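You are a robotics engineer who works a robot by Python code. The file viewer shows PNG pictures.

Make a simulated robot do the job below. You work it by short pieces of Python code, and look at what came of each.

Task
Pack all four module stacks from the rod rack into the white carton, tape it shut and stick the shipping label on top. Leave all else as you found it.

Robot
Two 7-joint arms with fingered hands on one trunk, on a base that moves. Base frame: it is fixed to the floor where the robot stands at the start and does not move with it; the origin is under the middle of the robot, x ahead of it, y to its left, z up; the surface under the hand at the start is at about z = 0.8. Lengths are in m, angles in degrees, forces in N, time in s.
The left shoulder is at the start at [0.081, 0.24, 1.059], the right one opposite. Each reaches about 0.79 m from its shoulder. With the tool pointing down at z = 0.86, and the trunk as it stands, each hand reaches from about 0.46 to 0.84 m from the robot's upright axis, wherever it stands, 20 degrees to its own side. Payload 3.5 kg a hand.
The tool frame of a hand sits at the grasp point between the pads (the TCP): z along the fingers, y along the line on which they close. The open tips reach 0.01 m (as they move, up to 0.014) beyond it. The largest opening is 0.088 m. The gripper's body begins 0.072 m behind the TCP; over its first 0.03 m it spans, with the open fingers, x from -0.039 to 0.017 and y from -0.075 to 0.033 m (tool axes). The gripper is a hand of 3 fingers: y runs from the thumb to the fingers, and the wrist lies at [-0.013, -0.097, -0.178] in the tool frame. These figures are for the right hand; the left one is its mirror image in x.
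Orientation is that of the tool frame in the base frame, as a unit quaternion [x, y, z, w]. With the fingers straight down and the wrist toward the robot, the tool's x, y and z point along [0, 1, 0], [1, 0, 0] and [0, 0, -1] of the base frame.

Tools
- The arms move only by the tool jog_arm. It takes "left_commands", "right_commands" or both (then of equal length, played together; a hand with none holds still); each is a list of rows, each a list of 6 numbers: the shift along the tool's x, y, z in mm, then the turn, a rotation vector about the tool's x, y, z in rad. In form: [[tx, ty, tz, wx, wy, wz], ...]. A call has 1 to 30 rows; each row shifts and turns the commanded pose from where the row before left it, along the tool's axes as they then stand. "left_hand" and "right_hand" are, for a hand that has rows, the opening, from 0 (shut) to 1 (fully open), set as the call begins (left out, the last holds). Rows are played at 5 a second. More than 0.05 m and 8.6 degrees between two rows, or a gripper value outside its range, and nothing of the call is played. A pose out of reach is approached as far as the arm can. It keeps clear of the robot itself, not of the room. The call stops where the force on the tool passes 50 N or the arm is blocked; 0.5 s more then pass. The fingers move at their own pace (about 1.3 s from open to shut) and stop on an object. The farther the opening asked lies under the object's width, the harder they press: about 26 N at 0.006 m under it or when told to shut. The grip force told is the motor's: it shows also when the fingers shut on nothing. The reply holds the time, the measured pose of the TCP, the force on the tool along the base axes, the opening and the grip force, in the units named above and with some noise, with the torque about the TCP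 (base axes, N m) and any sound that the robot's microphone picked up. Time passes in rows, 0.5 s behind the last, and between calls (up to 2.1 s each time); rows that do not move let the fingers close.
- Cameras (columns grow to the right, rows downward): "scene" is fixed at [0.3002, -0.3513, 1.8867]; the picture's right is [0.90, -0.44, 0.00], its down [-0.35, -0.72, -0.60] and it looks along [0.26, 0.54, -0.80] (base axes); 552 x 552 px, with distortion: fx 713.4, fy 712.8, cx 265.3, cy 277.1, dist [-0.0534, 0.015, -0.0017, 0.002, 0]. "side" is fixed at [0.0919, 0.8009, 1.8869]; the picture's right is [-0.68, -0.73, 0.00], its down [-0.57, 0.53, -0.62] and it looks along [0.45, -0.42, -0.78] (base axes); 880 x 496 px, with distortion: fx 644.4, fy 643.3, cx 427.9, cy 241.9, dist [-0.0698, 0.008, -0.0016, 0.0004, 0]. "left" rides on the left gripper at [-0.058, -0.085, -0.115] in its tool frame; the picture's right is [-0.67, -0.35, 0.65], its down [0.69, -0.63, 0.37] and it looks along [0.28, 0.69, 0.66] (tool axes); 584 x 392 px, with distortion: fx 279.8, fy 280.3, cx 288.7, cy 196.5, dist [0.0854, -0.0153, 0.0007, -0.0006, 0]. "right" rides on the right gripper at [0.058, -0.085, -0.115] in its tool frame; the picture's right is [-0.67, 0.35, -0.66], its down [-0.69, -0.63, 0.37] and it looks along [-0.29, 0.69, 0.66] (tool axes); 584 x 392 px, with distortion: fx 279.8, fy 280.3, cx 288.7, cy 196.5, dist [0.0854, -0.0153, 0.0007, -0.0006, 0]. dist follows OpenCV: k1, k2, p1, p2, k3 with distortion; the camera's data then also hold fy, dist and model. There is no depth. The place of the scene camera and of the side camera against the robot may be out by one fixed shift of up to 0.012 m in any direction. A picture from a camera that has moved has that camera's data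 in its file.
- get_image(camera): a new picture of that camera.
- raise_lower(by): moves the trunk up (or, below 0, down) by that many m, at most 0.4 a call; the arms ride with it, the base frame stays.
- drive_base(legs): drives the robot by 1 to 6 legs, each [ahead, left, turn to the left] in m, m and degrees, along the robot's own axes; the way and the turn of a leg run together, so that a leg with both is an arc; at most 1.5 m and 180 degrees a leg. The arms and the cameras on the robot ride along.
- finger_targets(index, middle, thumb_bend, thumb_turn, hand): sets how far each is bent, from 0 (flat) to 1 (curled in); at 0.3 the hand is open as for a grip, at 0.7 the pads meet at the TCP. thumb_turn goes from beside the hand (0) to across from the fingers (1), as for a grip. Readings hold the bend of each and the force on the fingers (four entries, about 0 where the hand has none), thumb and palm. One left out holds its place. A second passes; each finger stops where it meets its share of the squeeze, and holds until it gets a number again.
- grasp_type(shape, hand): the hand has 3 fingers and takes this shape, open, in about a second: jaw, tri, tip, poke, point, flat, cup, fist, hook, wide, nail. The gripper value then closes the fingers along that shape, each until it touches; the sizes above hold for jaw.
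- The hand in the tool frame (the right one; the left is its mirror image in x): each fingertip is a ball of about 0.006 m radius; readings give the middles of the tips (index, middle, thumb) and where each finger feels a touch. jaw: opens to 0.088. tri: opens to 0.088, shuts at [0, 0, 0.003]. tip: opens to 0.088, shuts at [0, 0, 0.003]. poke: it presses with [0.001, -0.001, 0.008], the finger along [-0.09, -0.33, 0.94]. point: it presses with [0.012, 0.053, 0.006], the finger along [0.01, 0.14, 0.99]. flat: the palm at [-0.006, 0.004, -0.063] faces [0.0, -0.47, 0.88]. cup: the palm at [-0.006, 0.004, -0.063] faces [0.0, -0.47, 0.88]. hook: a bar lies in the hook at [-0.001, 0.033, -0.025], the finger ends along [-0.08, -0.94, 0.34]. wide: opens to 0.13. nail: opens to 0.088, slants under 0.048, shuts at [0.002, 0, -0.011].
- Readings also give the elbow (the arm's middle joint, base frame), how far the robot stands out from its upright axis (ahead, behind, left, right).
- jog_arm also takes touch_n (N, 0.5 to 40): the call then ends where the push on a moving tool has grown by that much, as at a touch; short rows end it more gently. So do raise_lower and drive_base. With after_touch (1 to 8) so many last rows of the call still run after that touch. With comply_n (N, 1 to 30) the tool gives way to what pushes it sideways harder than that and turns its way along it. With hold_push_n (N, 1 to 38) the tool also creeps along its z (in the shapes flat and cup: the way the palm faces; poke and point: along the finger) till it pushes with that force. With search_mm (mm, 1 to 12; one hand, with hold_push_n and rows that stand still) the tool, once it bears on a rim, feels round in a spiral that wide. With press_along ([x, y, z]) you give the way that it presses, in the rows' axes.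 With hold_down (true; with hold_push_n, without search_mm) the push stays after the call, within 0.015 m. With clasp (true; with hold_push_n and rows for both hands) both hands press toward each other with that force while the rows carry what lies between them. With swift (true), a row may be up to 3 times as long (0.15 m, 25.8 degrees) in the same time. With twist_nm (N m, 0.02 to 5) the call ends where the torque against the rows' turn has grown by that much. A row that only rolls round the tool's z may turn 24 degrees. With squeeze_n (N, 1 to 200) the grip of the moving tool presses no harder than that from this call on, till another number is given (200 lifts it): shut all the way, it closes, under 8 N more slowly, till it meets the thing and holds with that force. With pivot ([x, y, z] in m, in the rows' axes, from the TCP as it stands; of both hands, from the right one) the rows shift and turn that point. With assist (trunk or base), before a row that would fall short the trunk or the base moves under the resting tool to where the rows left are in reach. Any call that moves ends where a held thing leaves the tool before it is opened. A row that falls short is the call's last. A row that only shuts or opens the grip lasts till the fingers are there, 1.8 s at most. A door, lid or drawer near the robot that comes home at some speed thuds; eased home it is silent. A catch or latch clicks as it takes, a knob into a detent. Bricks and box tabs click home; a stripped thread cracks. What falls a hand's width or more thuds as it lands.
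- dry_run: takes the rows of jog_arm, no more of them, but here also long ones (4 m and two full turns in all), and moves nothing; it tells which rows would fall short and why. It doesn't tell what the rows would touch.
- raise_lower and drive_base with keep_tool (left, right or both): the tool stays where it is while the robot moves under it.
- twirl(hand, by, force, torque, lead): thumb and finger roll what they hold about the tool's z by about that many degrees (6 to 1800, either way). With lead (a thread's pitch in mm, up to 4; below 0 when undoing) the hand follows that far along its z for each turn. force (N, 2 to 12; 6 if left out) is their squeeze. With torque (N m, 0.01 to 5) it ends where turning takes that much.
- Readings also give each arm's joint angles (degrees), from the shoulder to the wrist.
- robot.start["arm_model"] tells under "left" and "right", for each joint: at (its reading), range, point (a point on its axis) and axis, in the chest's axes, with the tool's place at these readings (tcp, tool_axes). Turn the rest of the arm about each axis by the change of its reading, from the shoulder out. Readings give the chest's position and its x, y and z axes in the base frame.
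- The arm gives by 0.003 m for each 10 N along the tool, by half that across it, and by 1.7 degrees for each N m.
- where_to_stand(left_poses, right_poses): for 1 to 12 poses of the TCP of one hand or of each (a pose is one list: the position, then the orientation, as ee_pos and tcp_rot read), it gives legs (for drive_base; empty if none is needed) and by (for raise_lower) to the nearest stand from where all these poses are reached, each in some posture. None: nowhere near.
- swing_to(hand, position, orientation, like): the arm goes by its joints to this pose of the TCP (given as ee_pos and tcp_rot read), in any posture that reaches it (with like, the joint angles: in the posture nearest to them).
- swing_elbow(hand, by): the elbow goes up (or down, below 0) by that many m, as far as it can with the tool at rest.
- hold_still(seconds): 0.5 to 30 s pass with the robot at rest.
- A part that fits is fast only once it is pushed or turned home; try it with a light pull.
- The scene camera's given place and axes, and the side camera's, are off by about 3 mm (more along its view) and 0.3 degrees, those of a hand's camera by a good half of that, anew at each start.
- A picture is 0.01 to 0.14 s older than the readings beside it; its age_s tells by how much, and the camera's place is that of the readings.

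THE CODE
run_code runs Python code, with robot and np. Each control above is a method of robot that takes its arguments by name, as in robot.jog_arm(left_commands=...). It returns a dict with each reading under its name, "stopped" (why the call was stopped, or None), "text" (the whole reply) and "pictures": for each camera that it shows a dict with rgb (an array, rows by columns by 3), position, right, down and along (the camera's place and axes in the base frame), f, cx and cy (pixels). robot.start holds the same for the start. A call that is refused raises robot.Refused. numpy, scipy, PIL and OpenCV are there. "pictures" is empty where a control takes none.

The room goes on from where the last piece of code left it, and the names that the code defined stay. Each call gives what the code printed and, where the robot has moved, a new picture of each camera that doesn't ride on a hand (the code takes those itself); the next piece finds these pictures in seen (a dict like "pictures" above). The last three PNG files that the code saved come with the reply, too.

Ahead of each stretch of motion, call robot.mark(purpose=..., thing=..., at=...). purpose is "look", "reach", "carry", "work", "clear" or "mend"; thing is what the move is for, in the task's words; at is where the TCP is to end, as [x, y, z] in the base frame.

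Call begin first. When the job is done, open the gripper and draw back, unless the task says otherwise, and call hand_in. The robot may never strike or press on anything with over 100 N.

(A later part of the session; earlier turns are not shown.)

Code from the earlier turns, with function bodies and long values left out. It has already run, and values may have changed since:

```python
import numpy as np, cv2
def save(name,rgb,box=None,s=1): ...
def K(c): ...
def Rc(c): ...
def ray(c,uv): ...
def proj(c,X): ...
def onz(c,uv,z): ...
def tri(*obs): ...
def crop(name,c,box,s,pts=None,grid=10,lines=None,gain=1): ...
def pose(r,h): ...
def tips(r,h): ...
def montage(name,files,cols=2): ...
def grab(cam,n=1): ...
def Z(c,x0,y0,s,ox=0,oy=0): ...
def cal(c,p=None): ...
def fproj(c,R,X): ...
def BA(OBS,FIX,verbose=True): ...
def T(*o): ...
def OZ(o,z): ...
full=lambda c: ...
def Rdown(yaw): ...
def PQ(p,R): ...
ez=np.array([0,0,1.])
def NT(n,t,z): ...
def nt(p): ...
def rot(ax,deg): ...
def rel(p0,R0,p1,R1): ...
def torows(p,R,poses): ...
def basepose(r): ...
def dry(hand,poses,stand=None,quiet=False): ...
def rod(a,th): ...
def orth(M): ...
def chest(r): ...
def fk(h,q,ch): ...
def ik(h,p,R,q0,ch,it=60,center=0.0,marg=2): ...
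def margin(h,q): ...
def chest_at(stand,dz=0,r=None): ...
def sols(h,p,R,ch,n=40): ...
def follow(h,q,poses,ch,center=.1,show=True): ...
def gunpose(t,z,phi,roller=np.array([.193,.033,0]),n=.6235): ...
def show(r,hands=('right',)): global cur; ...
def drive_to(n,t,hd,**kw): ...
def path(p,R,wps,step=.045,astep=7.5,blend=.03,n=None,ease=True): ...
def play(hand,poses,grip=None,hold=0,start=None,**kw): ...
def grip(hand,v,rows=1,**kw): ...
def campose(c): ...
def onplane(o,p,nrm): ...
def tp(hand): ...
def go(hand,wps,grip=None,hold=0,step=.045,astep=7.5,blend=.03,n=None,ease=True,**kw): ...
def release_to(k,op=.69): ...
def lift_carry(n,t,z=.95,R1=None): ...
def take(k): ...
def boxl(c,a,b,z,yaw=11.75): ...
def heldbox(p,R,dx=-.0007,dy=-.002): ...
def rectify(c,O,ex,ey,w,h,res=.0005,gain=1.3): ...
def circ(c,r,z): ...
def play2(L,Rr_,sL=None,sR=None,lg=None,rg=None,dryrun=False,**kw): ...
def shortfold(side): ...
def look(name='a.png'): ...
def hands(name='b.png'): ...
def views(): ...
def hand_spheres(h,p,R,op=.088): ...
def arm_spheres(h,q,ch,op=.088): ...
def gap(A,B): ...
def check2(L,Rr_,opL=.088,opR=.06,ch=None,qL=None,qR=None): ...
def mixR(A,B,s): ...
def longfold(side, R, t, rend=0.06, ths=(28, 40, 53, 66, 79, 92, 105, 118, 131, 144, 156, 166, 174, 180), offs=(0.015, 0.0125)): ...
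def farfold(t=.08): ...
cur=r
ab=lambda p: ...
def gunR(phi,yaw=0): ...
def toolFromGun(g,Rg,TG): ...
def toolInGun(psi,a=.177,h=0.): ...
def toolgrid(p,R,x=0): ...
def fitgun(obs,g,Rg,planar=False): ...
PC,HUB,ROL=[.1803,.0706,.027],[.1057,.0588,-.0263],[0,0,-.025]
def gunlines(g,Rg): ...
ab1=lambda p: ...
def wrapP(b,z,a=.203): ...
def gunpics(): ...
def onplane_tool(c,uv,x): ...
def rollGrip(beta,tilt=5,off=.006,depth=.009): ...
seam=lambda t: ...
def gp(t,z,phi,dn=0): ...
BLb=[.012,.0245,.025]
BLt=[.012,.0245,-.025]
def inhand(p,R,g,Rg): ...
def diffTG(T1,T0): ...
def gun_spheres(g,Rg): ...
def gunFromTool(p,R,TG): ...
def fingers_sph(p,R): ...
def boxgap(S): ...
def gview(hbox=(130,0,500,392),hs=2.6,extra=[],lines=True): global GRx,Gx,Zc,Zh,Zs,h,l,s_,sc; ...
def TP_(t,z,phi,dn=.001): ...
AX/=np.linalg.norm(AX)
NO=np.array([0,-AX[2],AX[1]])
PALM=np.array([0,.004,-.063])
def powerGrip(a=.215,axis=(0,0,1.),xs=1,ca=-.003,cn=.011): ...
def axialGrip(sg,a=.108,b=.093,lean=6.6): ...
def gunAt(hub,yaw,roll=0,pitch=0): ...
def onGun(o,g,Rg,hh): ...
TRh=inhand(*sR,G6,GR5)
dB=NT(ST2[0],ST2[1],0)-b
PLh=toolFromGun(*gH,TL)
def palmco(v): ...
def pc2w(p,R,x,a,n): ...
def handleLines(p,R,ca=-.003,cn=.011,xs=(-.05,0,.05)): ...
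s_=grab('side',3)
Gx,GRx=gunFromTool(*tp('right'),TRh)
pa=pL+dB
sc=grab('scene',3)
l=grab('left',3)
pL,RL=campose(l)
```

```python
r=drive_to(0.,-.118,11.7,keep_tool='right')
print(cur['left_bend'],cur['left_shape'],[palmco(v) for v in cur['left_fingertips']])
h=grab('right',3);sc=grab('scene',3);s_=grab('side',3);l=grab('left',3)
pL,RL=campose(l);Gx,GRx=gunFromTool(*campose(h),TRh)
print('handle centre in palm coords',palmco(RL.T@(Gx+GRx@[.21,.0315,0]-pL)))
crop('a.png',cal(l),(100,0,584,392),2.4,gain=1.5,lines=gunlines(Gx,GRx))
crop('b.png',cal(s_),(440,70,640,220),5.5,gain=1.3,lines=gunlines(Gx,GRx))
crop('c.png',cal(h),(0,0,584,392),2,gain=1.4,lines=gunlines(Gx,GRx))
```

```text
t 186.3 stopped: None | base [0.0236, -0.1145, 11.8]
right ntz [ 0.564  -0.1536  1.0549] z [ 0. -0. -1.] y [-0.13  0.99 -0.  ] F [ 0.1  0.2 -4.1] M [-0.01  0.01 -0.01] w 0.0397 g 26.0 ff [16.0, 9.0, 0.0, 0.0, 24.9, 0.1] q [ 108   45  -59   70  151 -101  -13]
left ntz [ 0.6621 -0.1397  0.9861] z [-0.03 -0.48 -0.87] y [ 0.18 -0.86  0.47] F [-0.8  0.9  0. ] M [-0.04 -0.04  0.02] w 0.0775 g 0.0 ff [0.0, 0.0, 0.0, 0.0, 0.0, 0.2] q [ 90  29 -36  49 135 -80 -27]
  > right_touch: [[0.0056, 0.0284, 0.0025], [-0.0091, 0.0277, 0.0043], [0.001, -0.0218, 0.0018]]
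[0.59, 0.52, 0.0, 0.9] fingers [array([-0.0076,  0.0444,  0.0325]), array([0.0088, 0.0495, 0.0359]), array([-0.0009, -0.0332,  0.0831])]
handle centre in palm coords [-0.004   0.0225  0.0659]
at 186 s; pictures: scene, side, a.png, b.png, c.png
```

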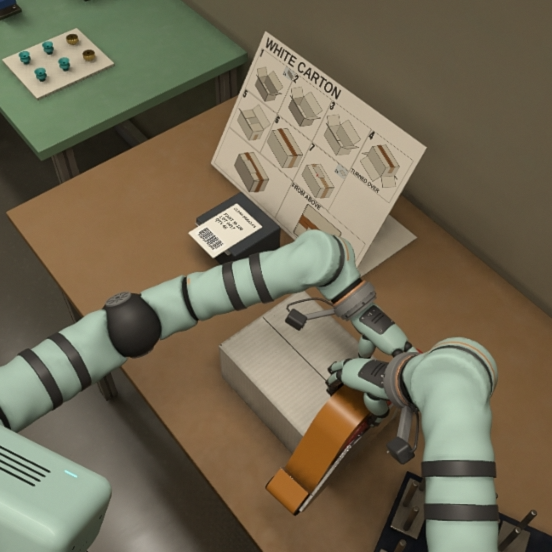

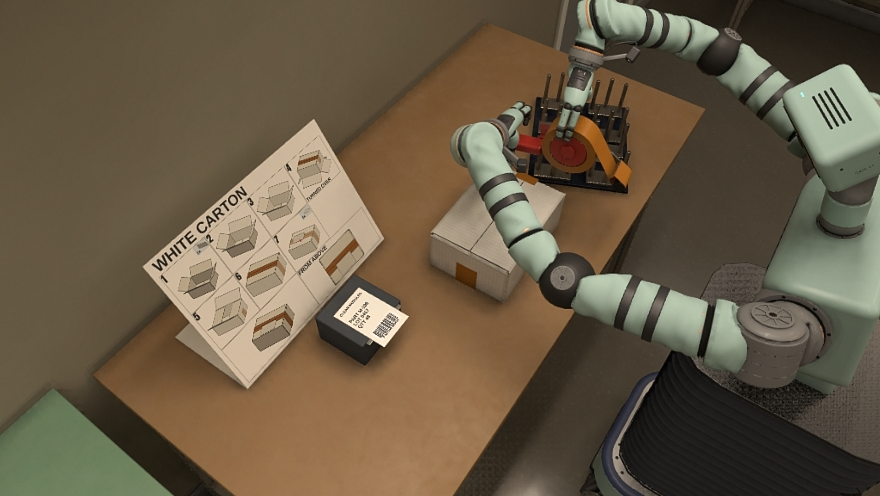

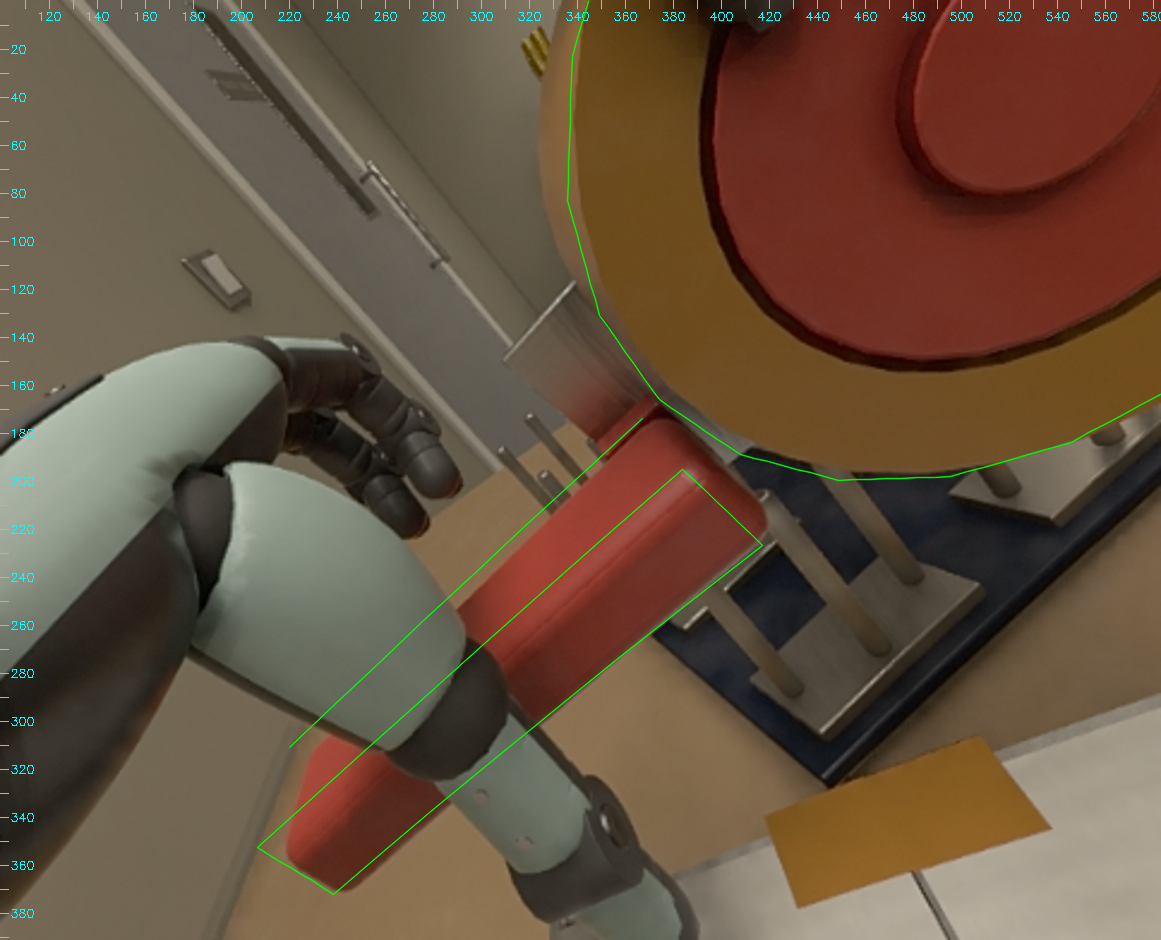

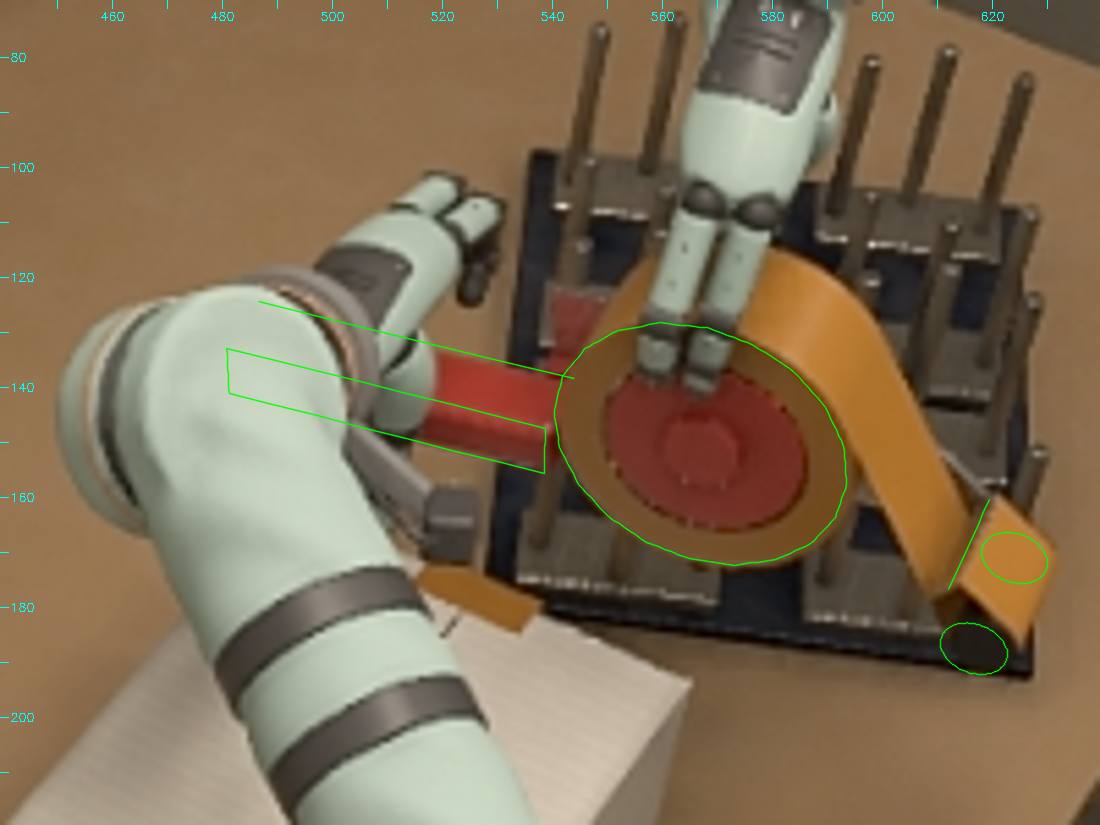

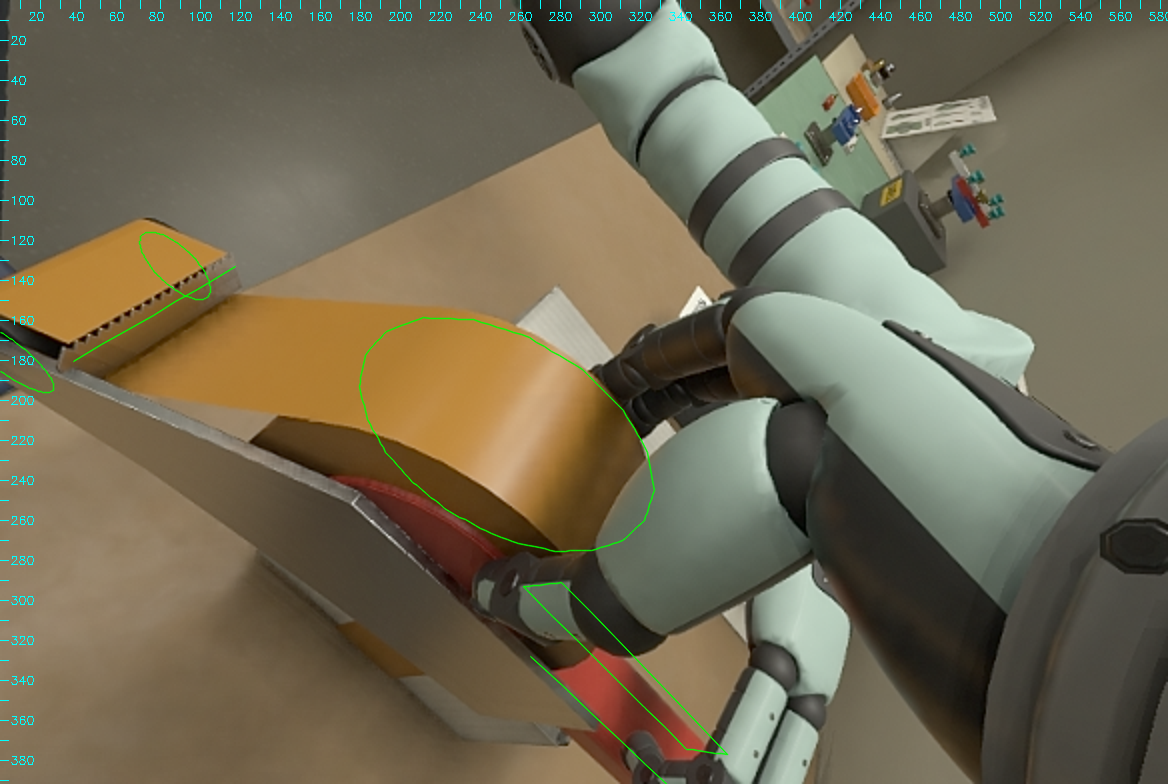

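```python
hE,lE,sE,scE=h,l,s_,sc
Zr=Z(hE,0,0,2);Zl=Z(lE,100,0,2.4);Zs=Z(sE,440,70,5.5)
PC2=[.0739,.0781,.028]
G7,GR7=fitgun([(Zr(356,498),PC2),(Zr(231,254),BLt),(Zr(66,345),BLb),(Zs(701,453),HUB),(Zs(975,650),ROL),(Zl(506,358),[.178,.073,.027]),(Zr(596,729),[.178,.073,.029]),(Zl(335,893),[.289,.0215,-.014])],Gx,GRx)
print('handle centre in palm coords',palmco(RL.T@(G7+GR7@[.21,.0315,0]-pL)),'A in tool',(RL.T@GR7[:,0]).round(3))
for nm,o in dict(iMCP=[Zr(773,663),Zs(447,231)],mMCP=[Zr(810,712),Zs(405,208)],iPIP=[Zr(712,770),Zl(345,362)],iDIP=[Zr(655,772),Zl(413,428)]).items():
    x=T(*o);x=x[0] if isinstance(x,tuple) else x;print(nm,palmco(RL.T@(x-pL)))
gridp=lambda x:[[pc2w(pL,RL,x,a,n) for n in(-.03,.06)] for a in np.arange(-.04,.061,.02)]+[[pc2w(pL,RL,x,a,n) for a in(-.04,.06)] for n in np.arange(-.02,.061,.02)]
crop('a.png',cal(hE),(300,260,460,392),7,gain=1.4,lines=gridp(-.008))
crop('b.png',cal(lE),(100,100,400,392),3.4,gain=1.6,lines=gridp(-.008))
```

```text
px res [-0.8 -0.6  1.5 -1.   0.9  3.2  0.3 -0.9  1.1 -0.3  0.5 -2.3  0.7 -0.2  1.6  0.4]
handle centre in palm coords [-0.0065  0.0197  0.0659] A in tool [ 1.    -0.004  0.001]
iMCP [-0.0088  0.0159 -0.0135]
mMCP [ 0.0094  0.0206 -0.0163]
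iPIP [-0.0127  0.0482  0.0013]
iDIP [-0.0103  0.0504  0.0231]
at 186 s; pictures: a.png, b.png
```

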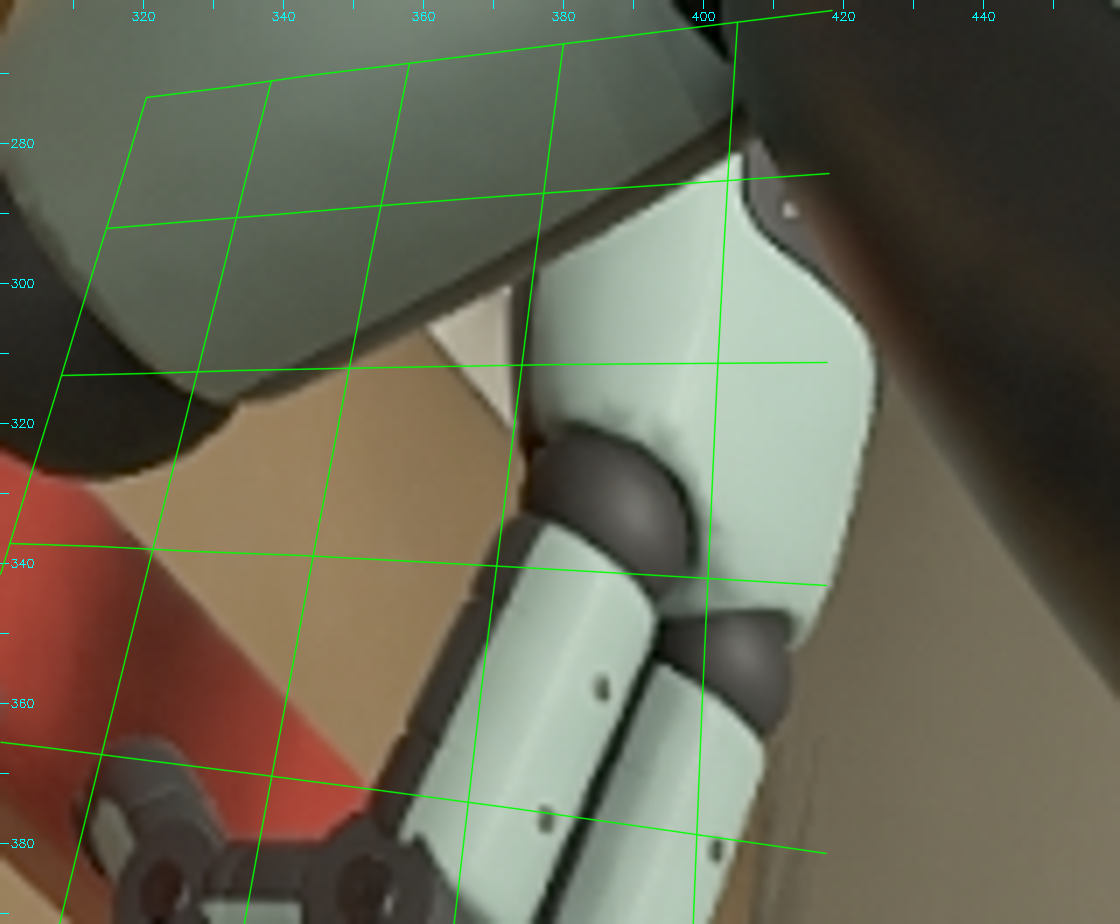

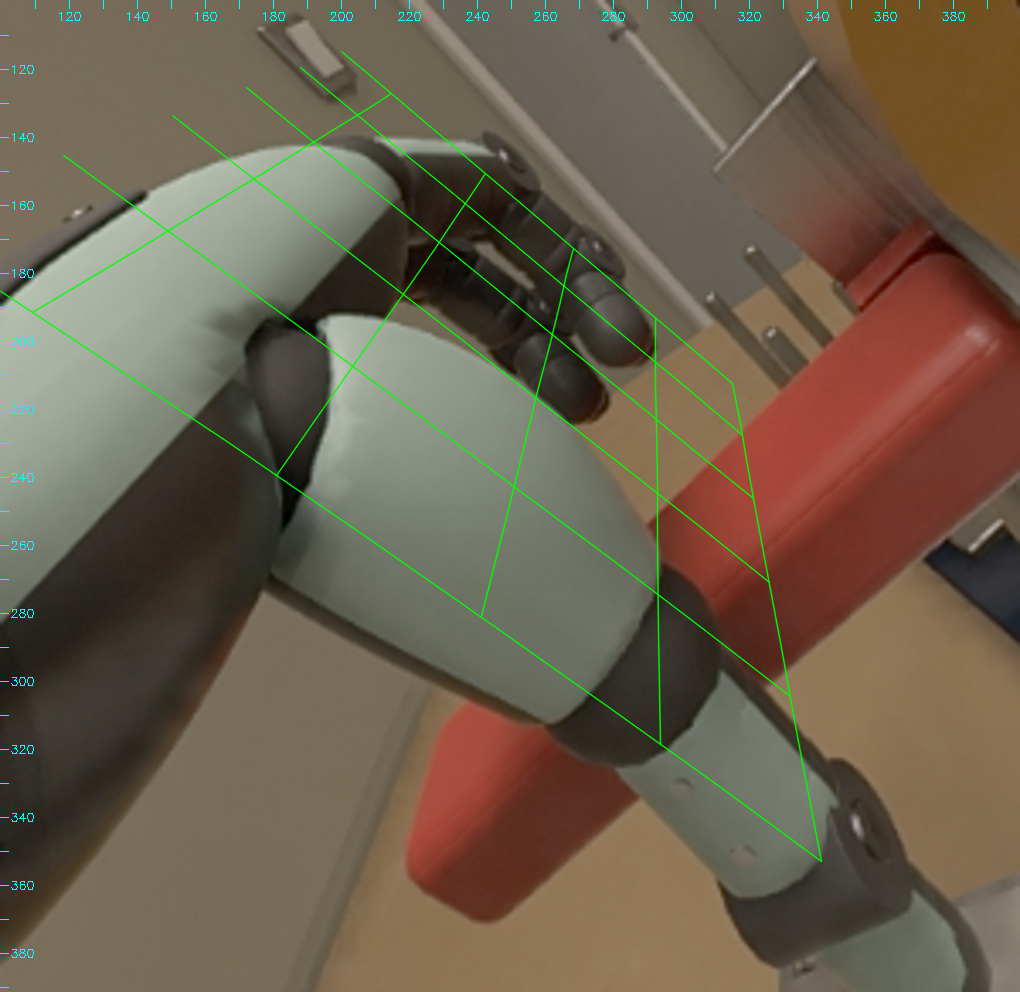

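```python
sR=campose(hE);sL=campose(lE)
up=.025
TL=powerGrip(a=.207,ca=.006,cn=.0115)
PLh=toolFromGun(G7+ez*up,GR7,TL)
mid=toolFromGun(G7+ez*up*.3,GR7,powerGrip(a=.208,ca=.009,cn=.05))
PL=path(*sL,[mid,PLh],n=7,blend=.005);PR=path(*sR,[(sR[0]+ez*up,sR[1])],n=7)
for a,b in zip(PL,PR): print(palmco(a[1].T@(G7+(b[0]-sR[0])+GR7@[.207,.0315,0]-a[0])),boxgap(hand_spheres('left',*a,.125)[2:]))
robot.mark(purpose='reach',thing='tape gun handle',at=[float(x) for x in PLh[0]])
r=play2(PL,PR,sL,sR)
TRh=inhand(*sR,G7,GR7)
def ho():
    global h,l,s_,sc,pL,RL,Gx,GRx,Zl,Zr,Zs
    h=grab('right',3);sc=grab('scene',3);s_=grab('side',3);l=grab('left',3)
    pL,RL=campose(l);Gx,GRx=gunFromTool(*campose(h),TRh)
    print('handle centre in palm coords',palmco(RL.T@(Gx+GRx@[.207,.0315,0]-pL)),'bend',cur['left_bend'],'tips',[palmco(v) for v in cur['left_fingertips']])
    for x in cur['text'].split('\n'):
        if x.startswith('left_touch'): print(x,[palmco(v) for v in eval(x.split(':')[1].replace('-,','None,').replace(' -]',' None]')) if v])
    crop('a.png',cal(l),(100,0,500,392),2.6,gain=1.6,lines=gunlines(Gx,GRx))
    crop('b.png',cal(s_),(460,70,640,200),6,gain=1.3,lines=gunlines(Gx,GRx))
    crop('c.png',cal(h),(230,240,460,392),5,gain=1.4,lines=gunlines(Gx,GRx))
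    Zl=Z(l,100,0,2.6);Zs=Z(s_,460,70,6);Zr=Z(h,230,240,5)
ho()
```

```text
[-0.0081  0.018   0.0621] 0.0403
[-0.0056  0.0146  0.0551] 0.0389
[-0.0031  0.0109  0.0483] 0.0375
[-0.0015  0.0084  0.0395] 0.0335
[-0.0008  0.0073  0.0282] 0.0265
[-0.0003  0.0064  0.0167] 0.0193
[0.     0.006  0.0115] 0.0161
t 188.9 stopped: None | base [0.0235, -0.1144, 11.8]
left ntz [ 0.6476 -0.1531  0.9565] z [-0.05 -0.43 -0.9 ] y [ 0.19 -0.89  0.41] F [-0.5 -0.1 -0.5] M [-0.01 -0.01  0.01] w 0.0775 g 0.0 ff [0.0, 0.1, 0.1, 0.0, 0.1, 0.0] q [ 88  28 -39  55 130 -77 -24]
right ntz [ 0.5638 -0.1561  1.0803] z [ 0. -0. -1.] y [-0.13  0.99 -0.  ] F [-1.2 -0.1 -3.8] M [-0.05  0.01 -0.02] w 0.0397 g 25.8 ff [15.9, 9.0, 0.0, 0.0, 25.0, 0.0] q [ 111   45  -59   67  154 -104  -11]
  > right_touch: [[0.0054, 0.0281, 0.0032], [-0.0092, 0.0282, 0.0041], [0.001, -0.0219, 0.0017]]
  > left joints allow a turn about the tool's z of: [20.0, -70.0]
  > right joints allow a turn about the tool's z of: [170.0, -20.0]
handle centre in palm coords [0.001  0.0088 0.01  ] bend [0.59, 0.52, 0.0, 0.9] tips [array([-0.0076,  0.0444,  0.0325]), array([0.0088, 0.0495, 0.0359]), array([-0.0009, -0.0332,  0.0831])]
at 189 s; pictures: scene, side, a.png, b.png, c.png
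```

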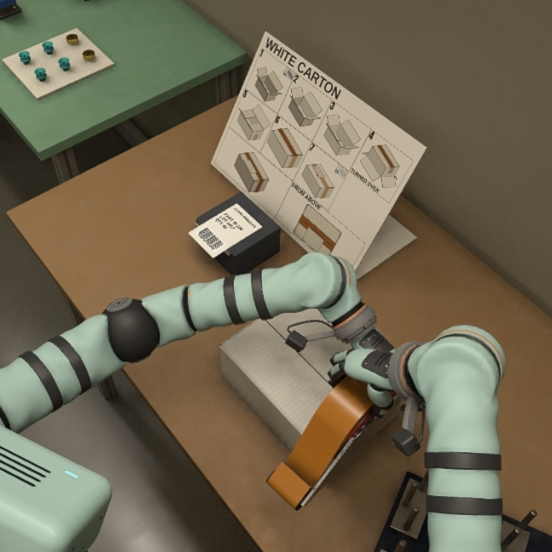

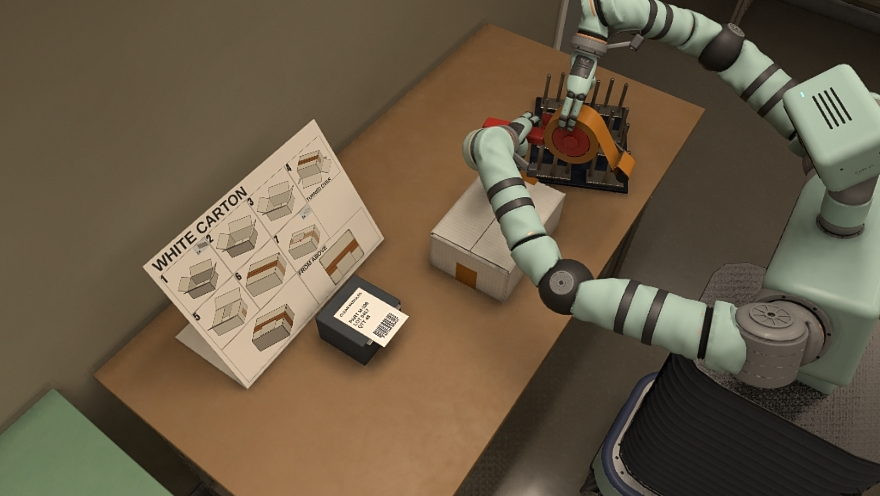

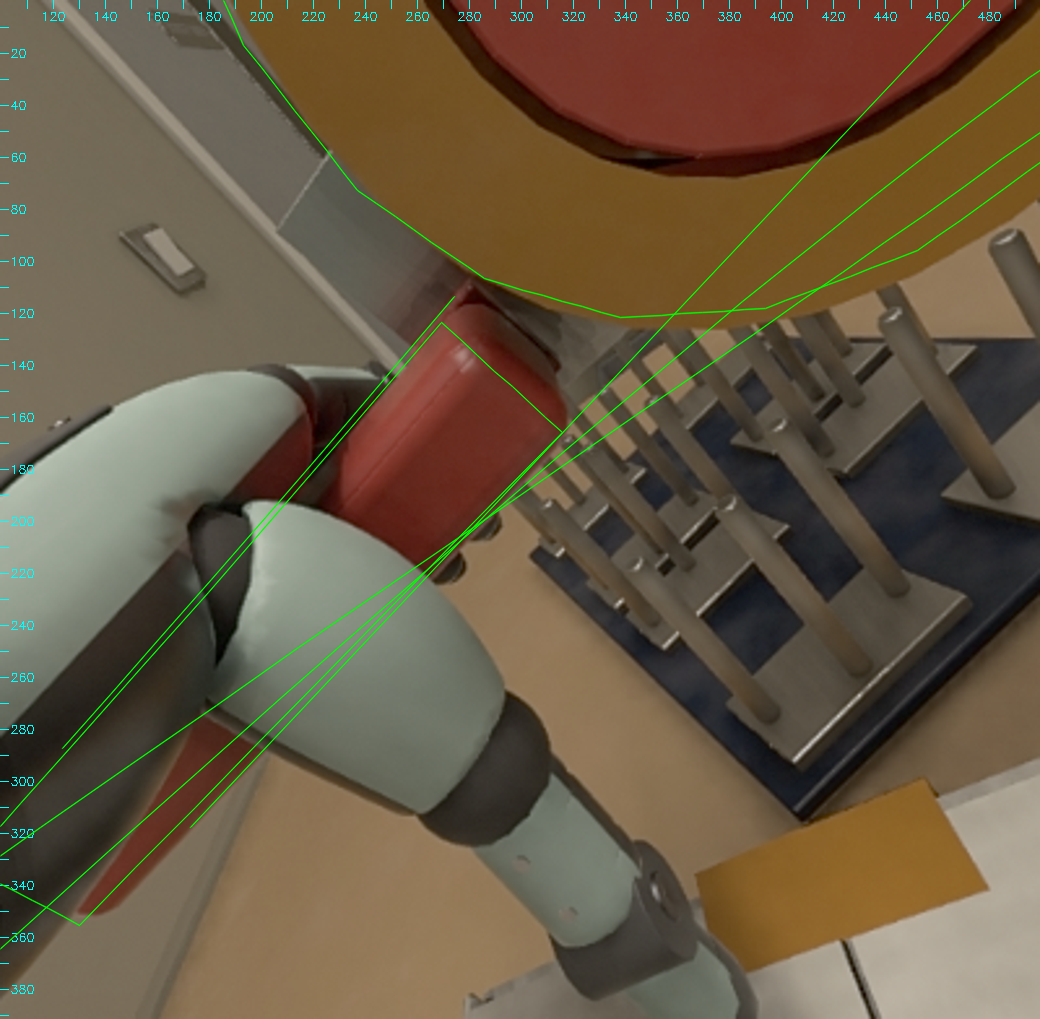

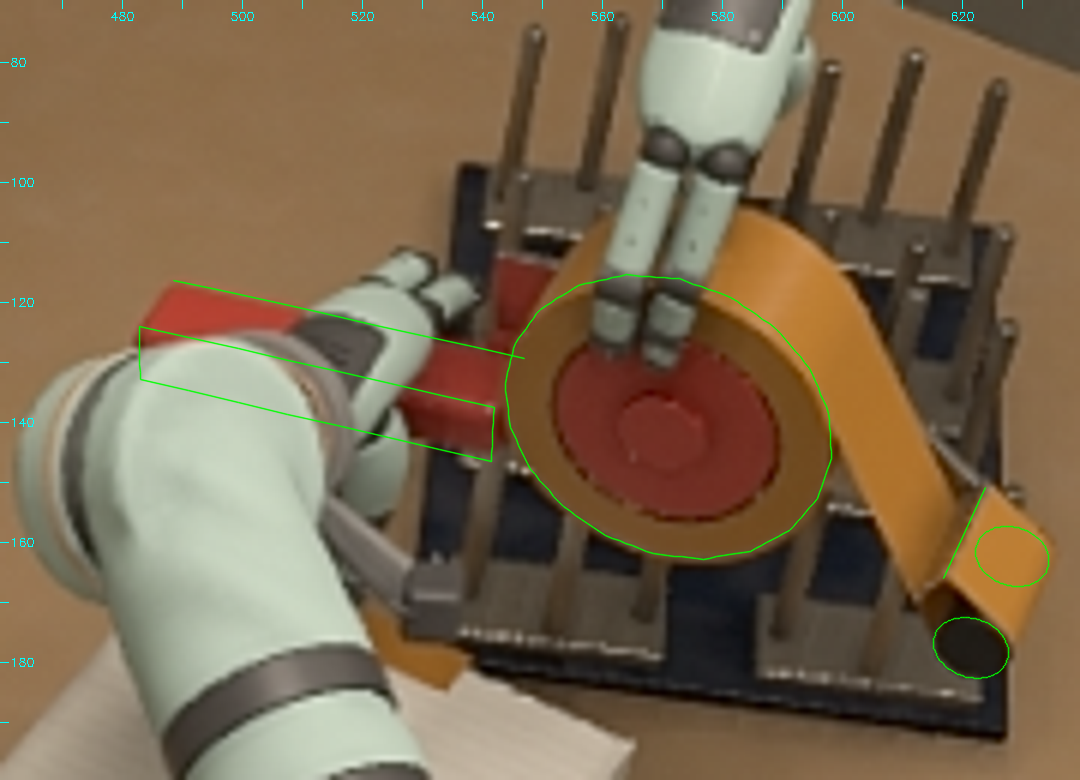

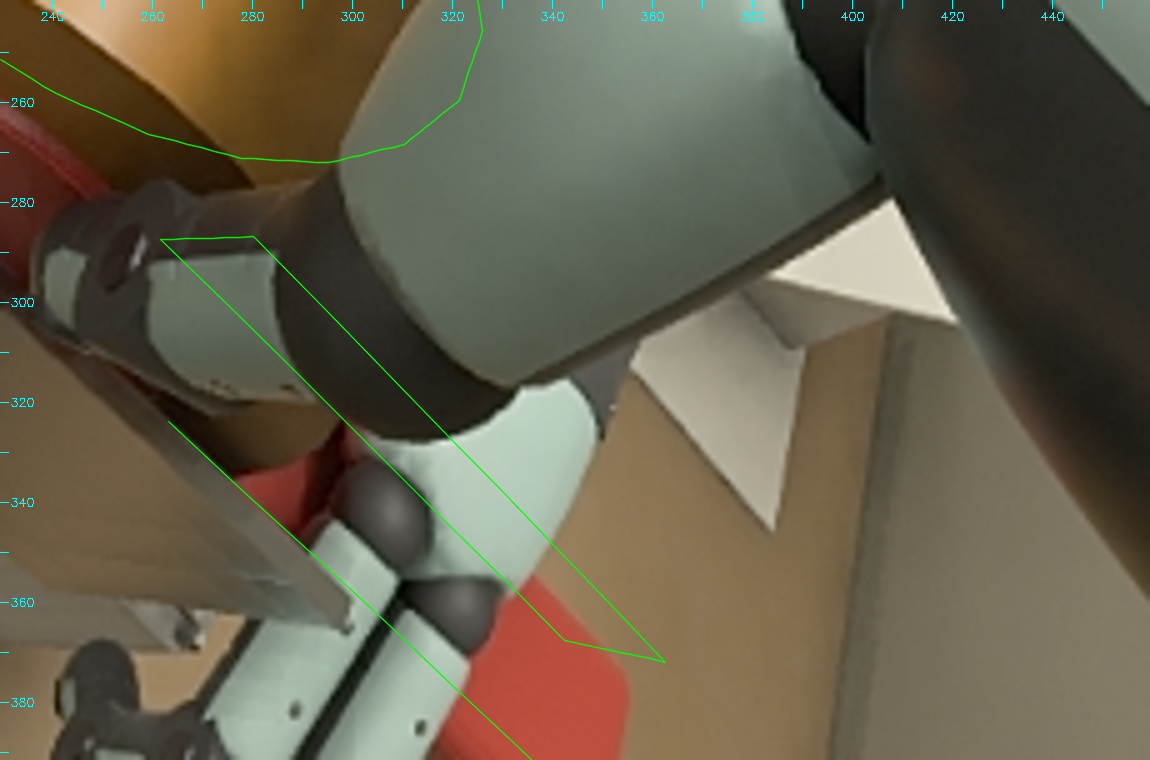

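```python
s=(pL,RL)
tg=pL+RL@(AX*.006+NO*.001)
r=play('left',[((pL+tg)/2,RL),(tg,RL)],start=s)
r=show(robot.finger_targets(index=1.,middle=1.,hand='left'),('left','right'))
r=show(robot.hold_still(seconds=.6),('left','right'))
ho()
```

```text
t 189.6 stopped: None | base [0.0235, -0.1144, 11.8]
left ntz [ 0.6488 -0.1597  0.9565] z [-0.05 -0.43 -0.9 ] y [ 0.19 -0.89  0.41] F [ 0.9  0.2 -0.1] M [-0.02  0.01  0.  ] w 0.0775 g 0.0 ff [0.1, 0.0, 0.0, 0.0, 0.0, 0.1] q [ 88  28 -39  54 130 -77 -24]
  > right_touch: [[0.0056, 0.0281, 0.0026], [-0.0087, 0.0279, 0.0041], [0.0015, -0.0216, 0.002]]
  > left joints allow a turn about the tool's z of: [20.0, -70.0]
t 190.9 stopped: None | base [0.0235, -0.1144, 11.8]
left ntz [ 0.6487 -0.1596  0.9564] z [-0.05 -0.42 -0.9 ] y [ 0.19 -0.89  0.41] F [ 1.1 -0.5  1.2] M [ 0.03 -0.03  0.02] w 0.0517 g 1.1 ff [0.4, 0.1, 0.1, 0.1, 0.0, 0.0] q [ 88  28 -39  54 130 -77 -24]
right ntz [ 0.5637 -0.1559  1.0802] z [ 0. -0. -1.] y [-0.13  0.99 -0.  ] F [ 0.1 -0.3 -4.4] M [0.02 0.03 0.02] w 0.039 g 25.9 ff [16.3, 10.0, 0.1, 0.0, 26.0, 0.0] q [ 111   45  -59   67  154 -104  -11]
  > left_mean force: [-0.08, -0.17, 0.0]
  > left_touch: [[-0.0087, 0.0191, -0.0548], -, -]
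  > right_mean force: [-0.11, 0.07, -4.36]
  > right_touch: [[0.0058, 0.0271, 0.003], [-0.0093, 0.0297, 0.0034], [-0.0008, -0.0222, 0.0018]]
t 191.5 stopped: None | base [0.0235, -0.1144, 11.8]
left ntz [ 0.6468 -0.1583  0.9551] z [-0.05 -0.42 -0.9 ] y [ 0.19 -0.89  0.41] F [ 3.2 -0.8  0. ] M [-0.06  0.24 -0.08] w 0.0543 g 21.4 ff [18.5, 9.1, 0.0, 0.0, 7.2, 8.1] q [ 88  27 -39  53 130 -77 -24]
right ntz [ 0.5634 -0.1553  1.0806] z [ 0.  0. -1.] y [-0.14  0.99  0.  ] F [-2.8  1.1 -3.1] M [0.18 0.02 0.14] w 0.0391 g 26.1 ff [16.3, 10.6, 0.1, 0.1, 25.5, 0.1] q [ 111   45  -58   67  154 -104  -12]
  > left_mean force: [1.46, -0.89, 0.07]
  > left_touch: [[-0.0019, -0.0064, -0.0474], [0.0083, -0.0061, -0.0471], [-0.0068, -0.0183, -0.0608]]
  > right_mean force: [-0.88, 0.84, -3.62]
  > right_touch: [[0.0065, 0.0275, 0.0028], [-0.0083, 0.0289, 0.0042], [-0.0011, -0.0217, 0.0023]]
handle centre in palm coords [0.0003 0.     0.009 ] bend [0.97, 0.97, 0.0, 1.0] tips [array([-0.0018, -0.0005,  0.0218]), array([ 0.007 , -0.0013,  0.0224]), array([-0.002, -0.033,  0.082])]
left_touch: [[-0.0019, -0.0064, -0.0474], [0.0083, -0.0061, -0.0471], [-0.0068, -0.0183, -0.0608]] [array([-0.0019, -0.0018,  0.0187]), array([ 0.0083, -0.0014,  0.0188]), array([-0.0068, -0.0186,  0.0124])]
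at 191 s; pictures: scene, side, a.png, b.png, c.png
```

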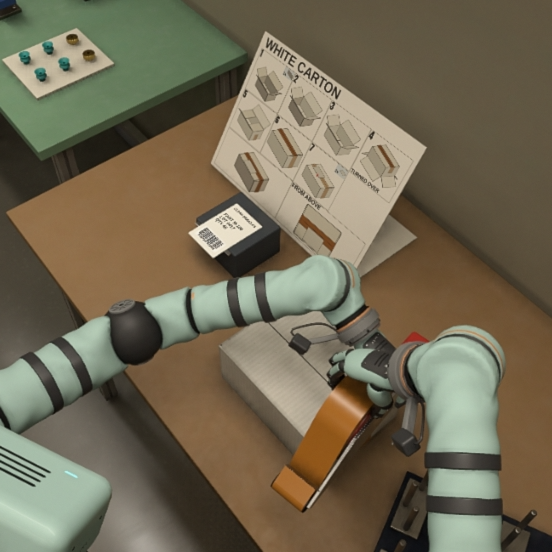

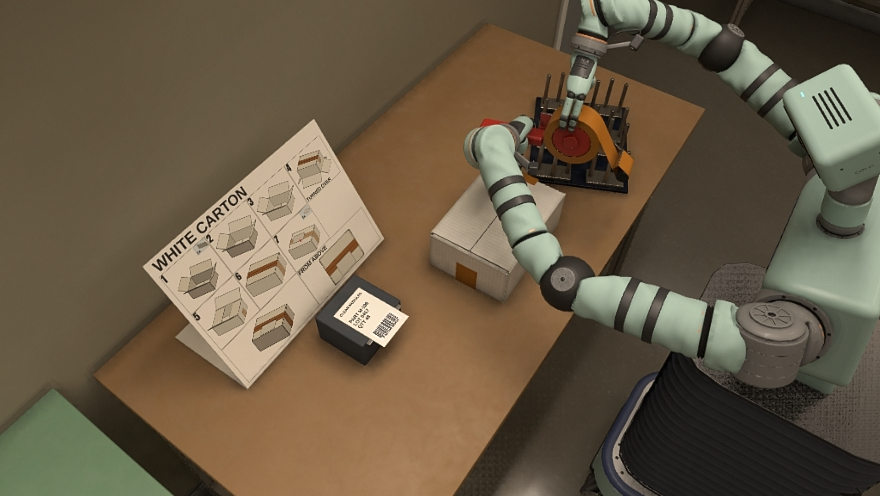

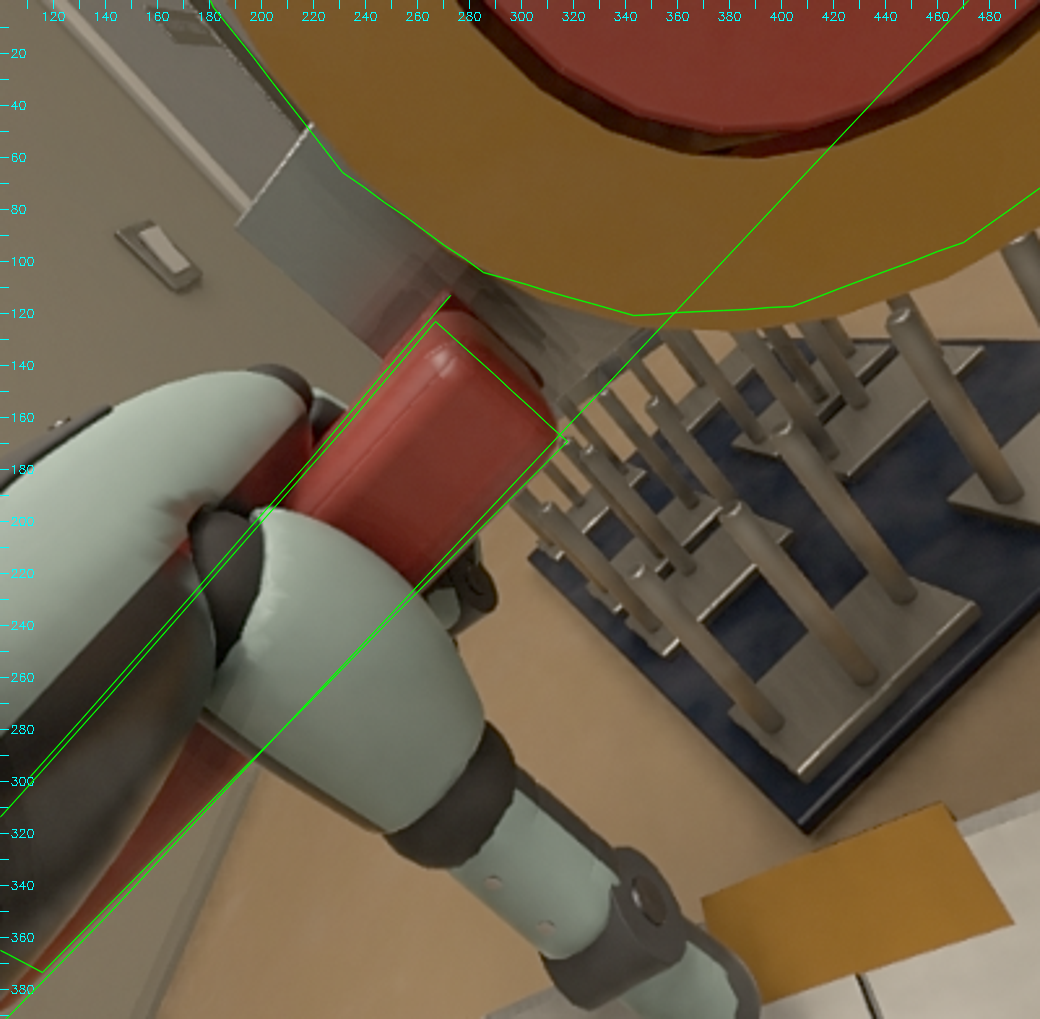

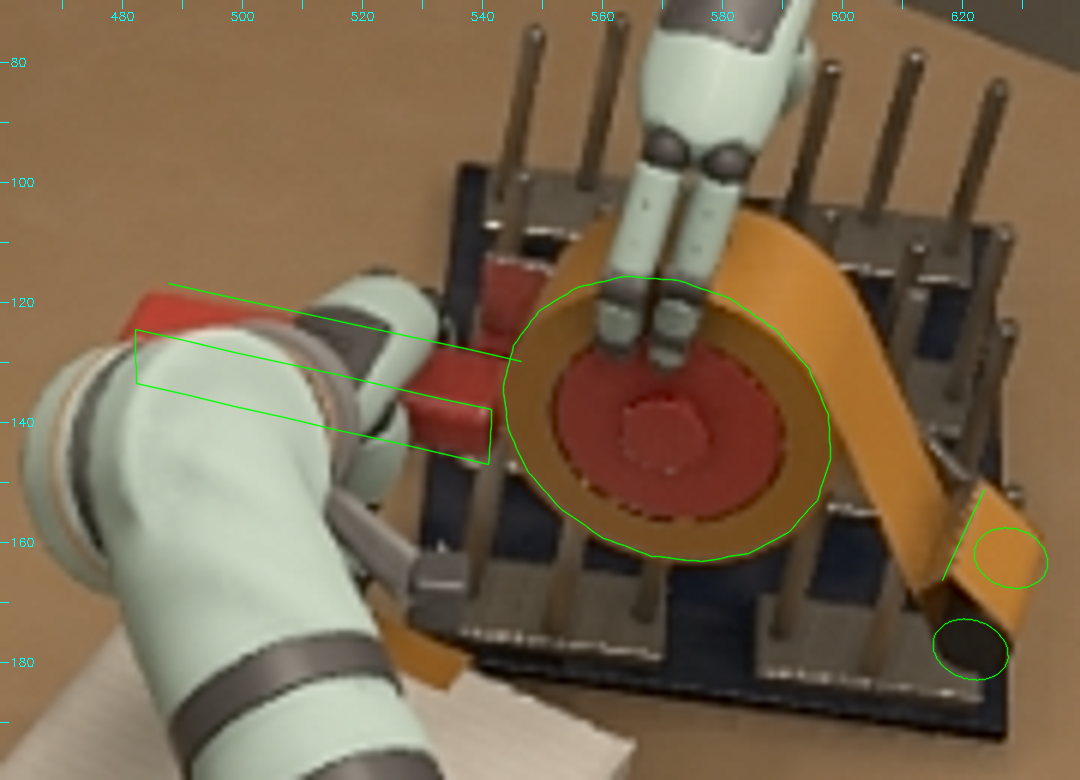

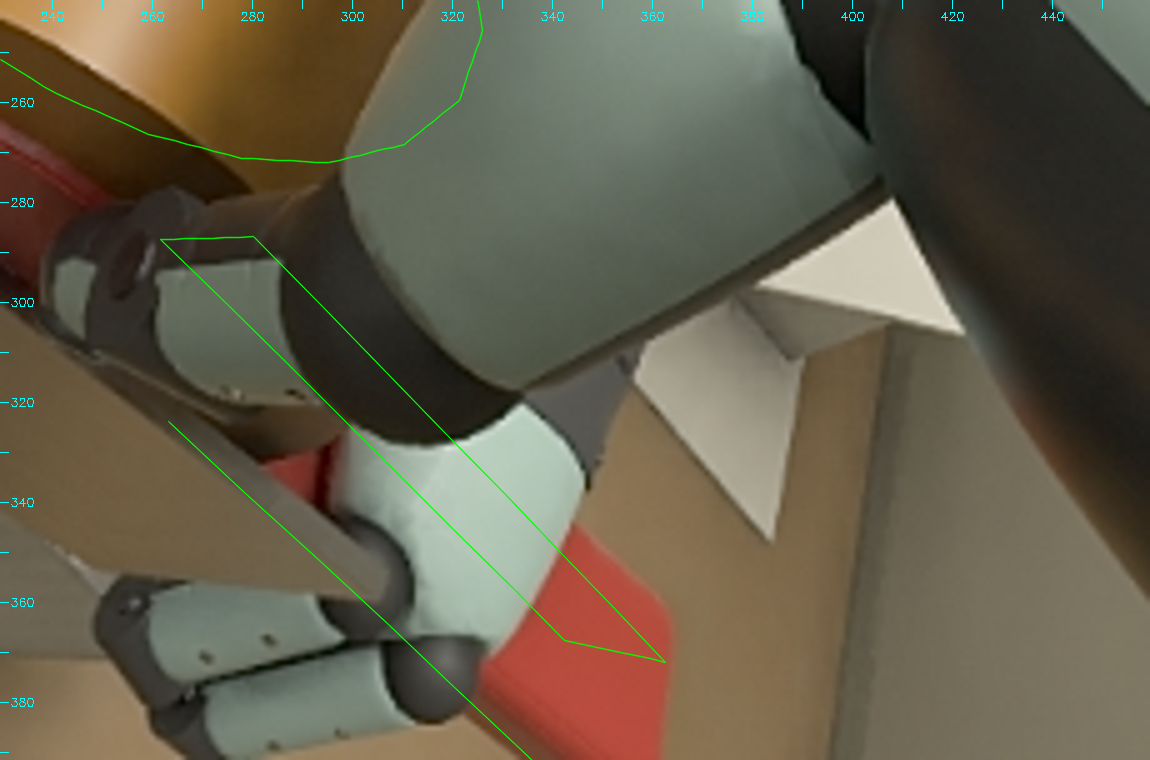

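```python
r=show(robot.finger_targets(thumb_bend=.9,hand='left'),('left','right'))
r=show(robot.hold_still(seconds=.6),('left','right'))
ho()
```

```text
t 192.4 stopped: None | base [0.0235, -0.1144, 11.8]
left ntz [ 0.6466 -0.1585  0.9553] z [-0.06 -0.43 -0.9 ] y [ 0.19 -0.89  0.41] F [ 3.7 -1.4  0.4] M [-0.08  0.26 -0.11] w 0.0543 g 31.1 ff [21.8, 13.9, 0.0, 0.0, 10.4, 16.2] q [ 88  27 -39  53 130 -78 -24]
right ntz [ 0.5634 -0.155   1.0806] z [ 0.  0. -1.] y [-0.14  0.99  0.  ] F [-1.7  1.6 -3.6] M [0.25 0.04 0.2 ] w 0.0386 g 26.3 ff [16.7, 10.3, 0.0, 0.0, 25.2, 0.0] q [ 111   45  -58   67  154 -104  -12]
  > left_mean force: [2.97, -0.52, -0.18]
  > left_touch: [[-0.0019, -0.0065, -0.0485], [0.0083, -0.0069, -0.0476], [-0.0079, -0.0193, -0.0611]]
  > right_mean force: [-2.87, 0.42, -3.14]
  > right_touch: [[0.0059, 0.0288, 0.0022], [-0.0084, 0.0281, 0.004], [-0.0003, -0.0217, 0.0024]]
t 193.0 stopped: None | base [0.0235, -0.1144, 11.8]
left ntz [ 0.6466 -0.1585  0.9553] z [-0.06 -0.43 -0.9 ] y [ 0.19 -0.89  0.41] F [ 2.6 -1.4  0.9] M [-0.06  0.26 -0.09] w 0.0545 g 31.0 ff [21.9, 13.8, 0.1, 0.0, 10.3, 16.2] q [ 88  27 -39  53 130 -78 -24]
right ntz [ 0.5634 -0.155   1.0806] z [ 0.  0. -1.] y [-0.14  0.99  0.  ] F [-1.9  2.  -3.3] M [0.29 0.02 0.23] w 0.0386 g 26.0 ff [16.7, 10.2, 0.0, 0.1, 24.9, 0.0] q [ 111   45  -58   67  154 -104  -12]
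  > left_mean force: [3.02, -1.18, -0.08]
  > left_touch: [[-0.0022, -0.0064, -0.0477], [0.0083, -0.0065, -0.0479], [-0.0075, -0.0188, -0.0605]]
  > right_mean force: [-2.79, 1.15, -2.87]
  > right_touch: [[0.0054, 0.028, 0.0037], [-0.0093, 0.0279, 0.004], [0.0005, -0.0215, 0.0018]]
handle centre in palm coords [-0.0013 -0.001   0.0096] bend [0.98, 0.98, 0.02, 0.97] tips [array([-0.0018, -0.0009,  0.0212]), array([ 0.0078, -0.0024,  0.0205]), array([-0.0041, -0.0322,  0.083 ])]
left_touch: [[-0.0022, -0.0064, -0.0477], [0.0083, -0.0065, -0.0479], [-0.0075, -0.0188, -0.0605]] [array([-0.0022, -0.002 ,  0.0184]), array([ 0.0083, -0.0021,  0.0183]), array([-0.0075, -0.0189,  0.0129])]
at 193 s; pictures: scene, side, a.png, b.png, c.png
```

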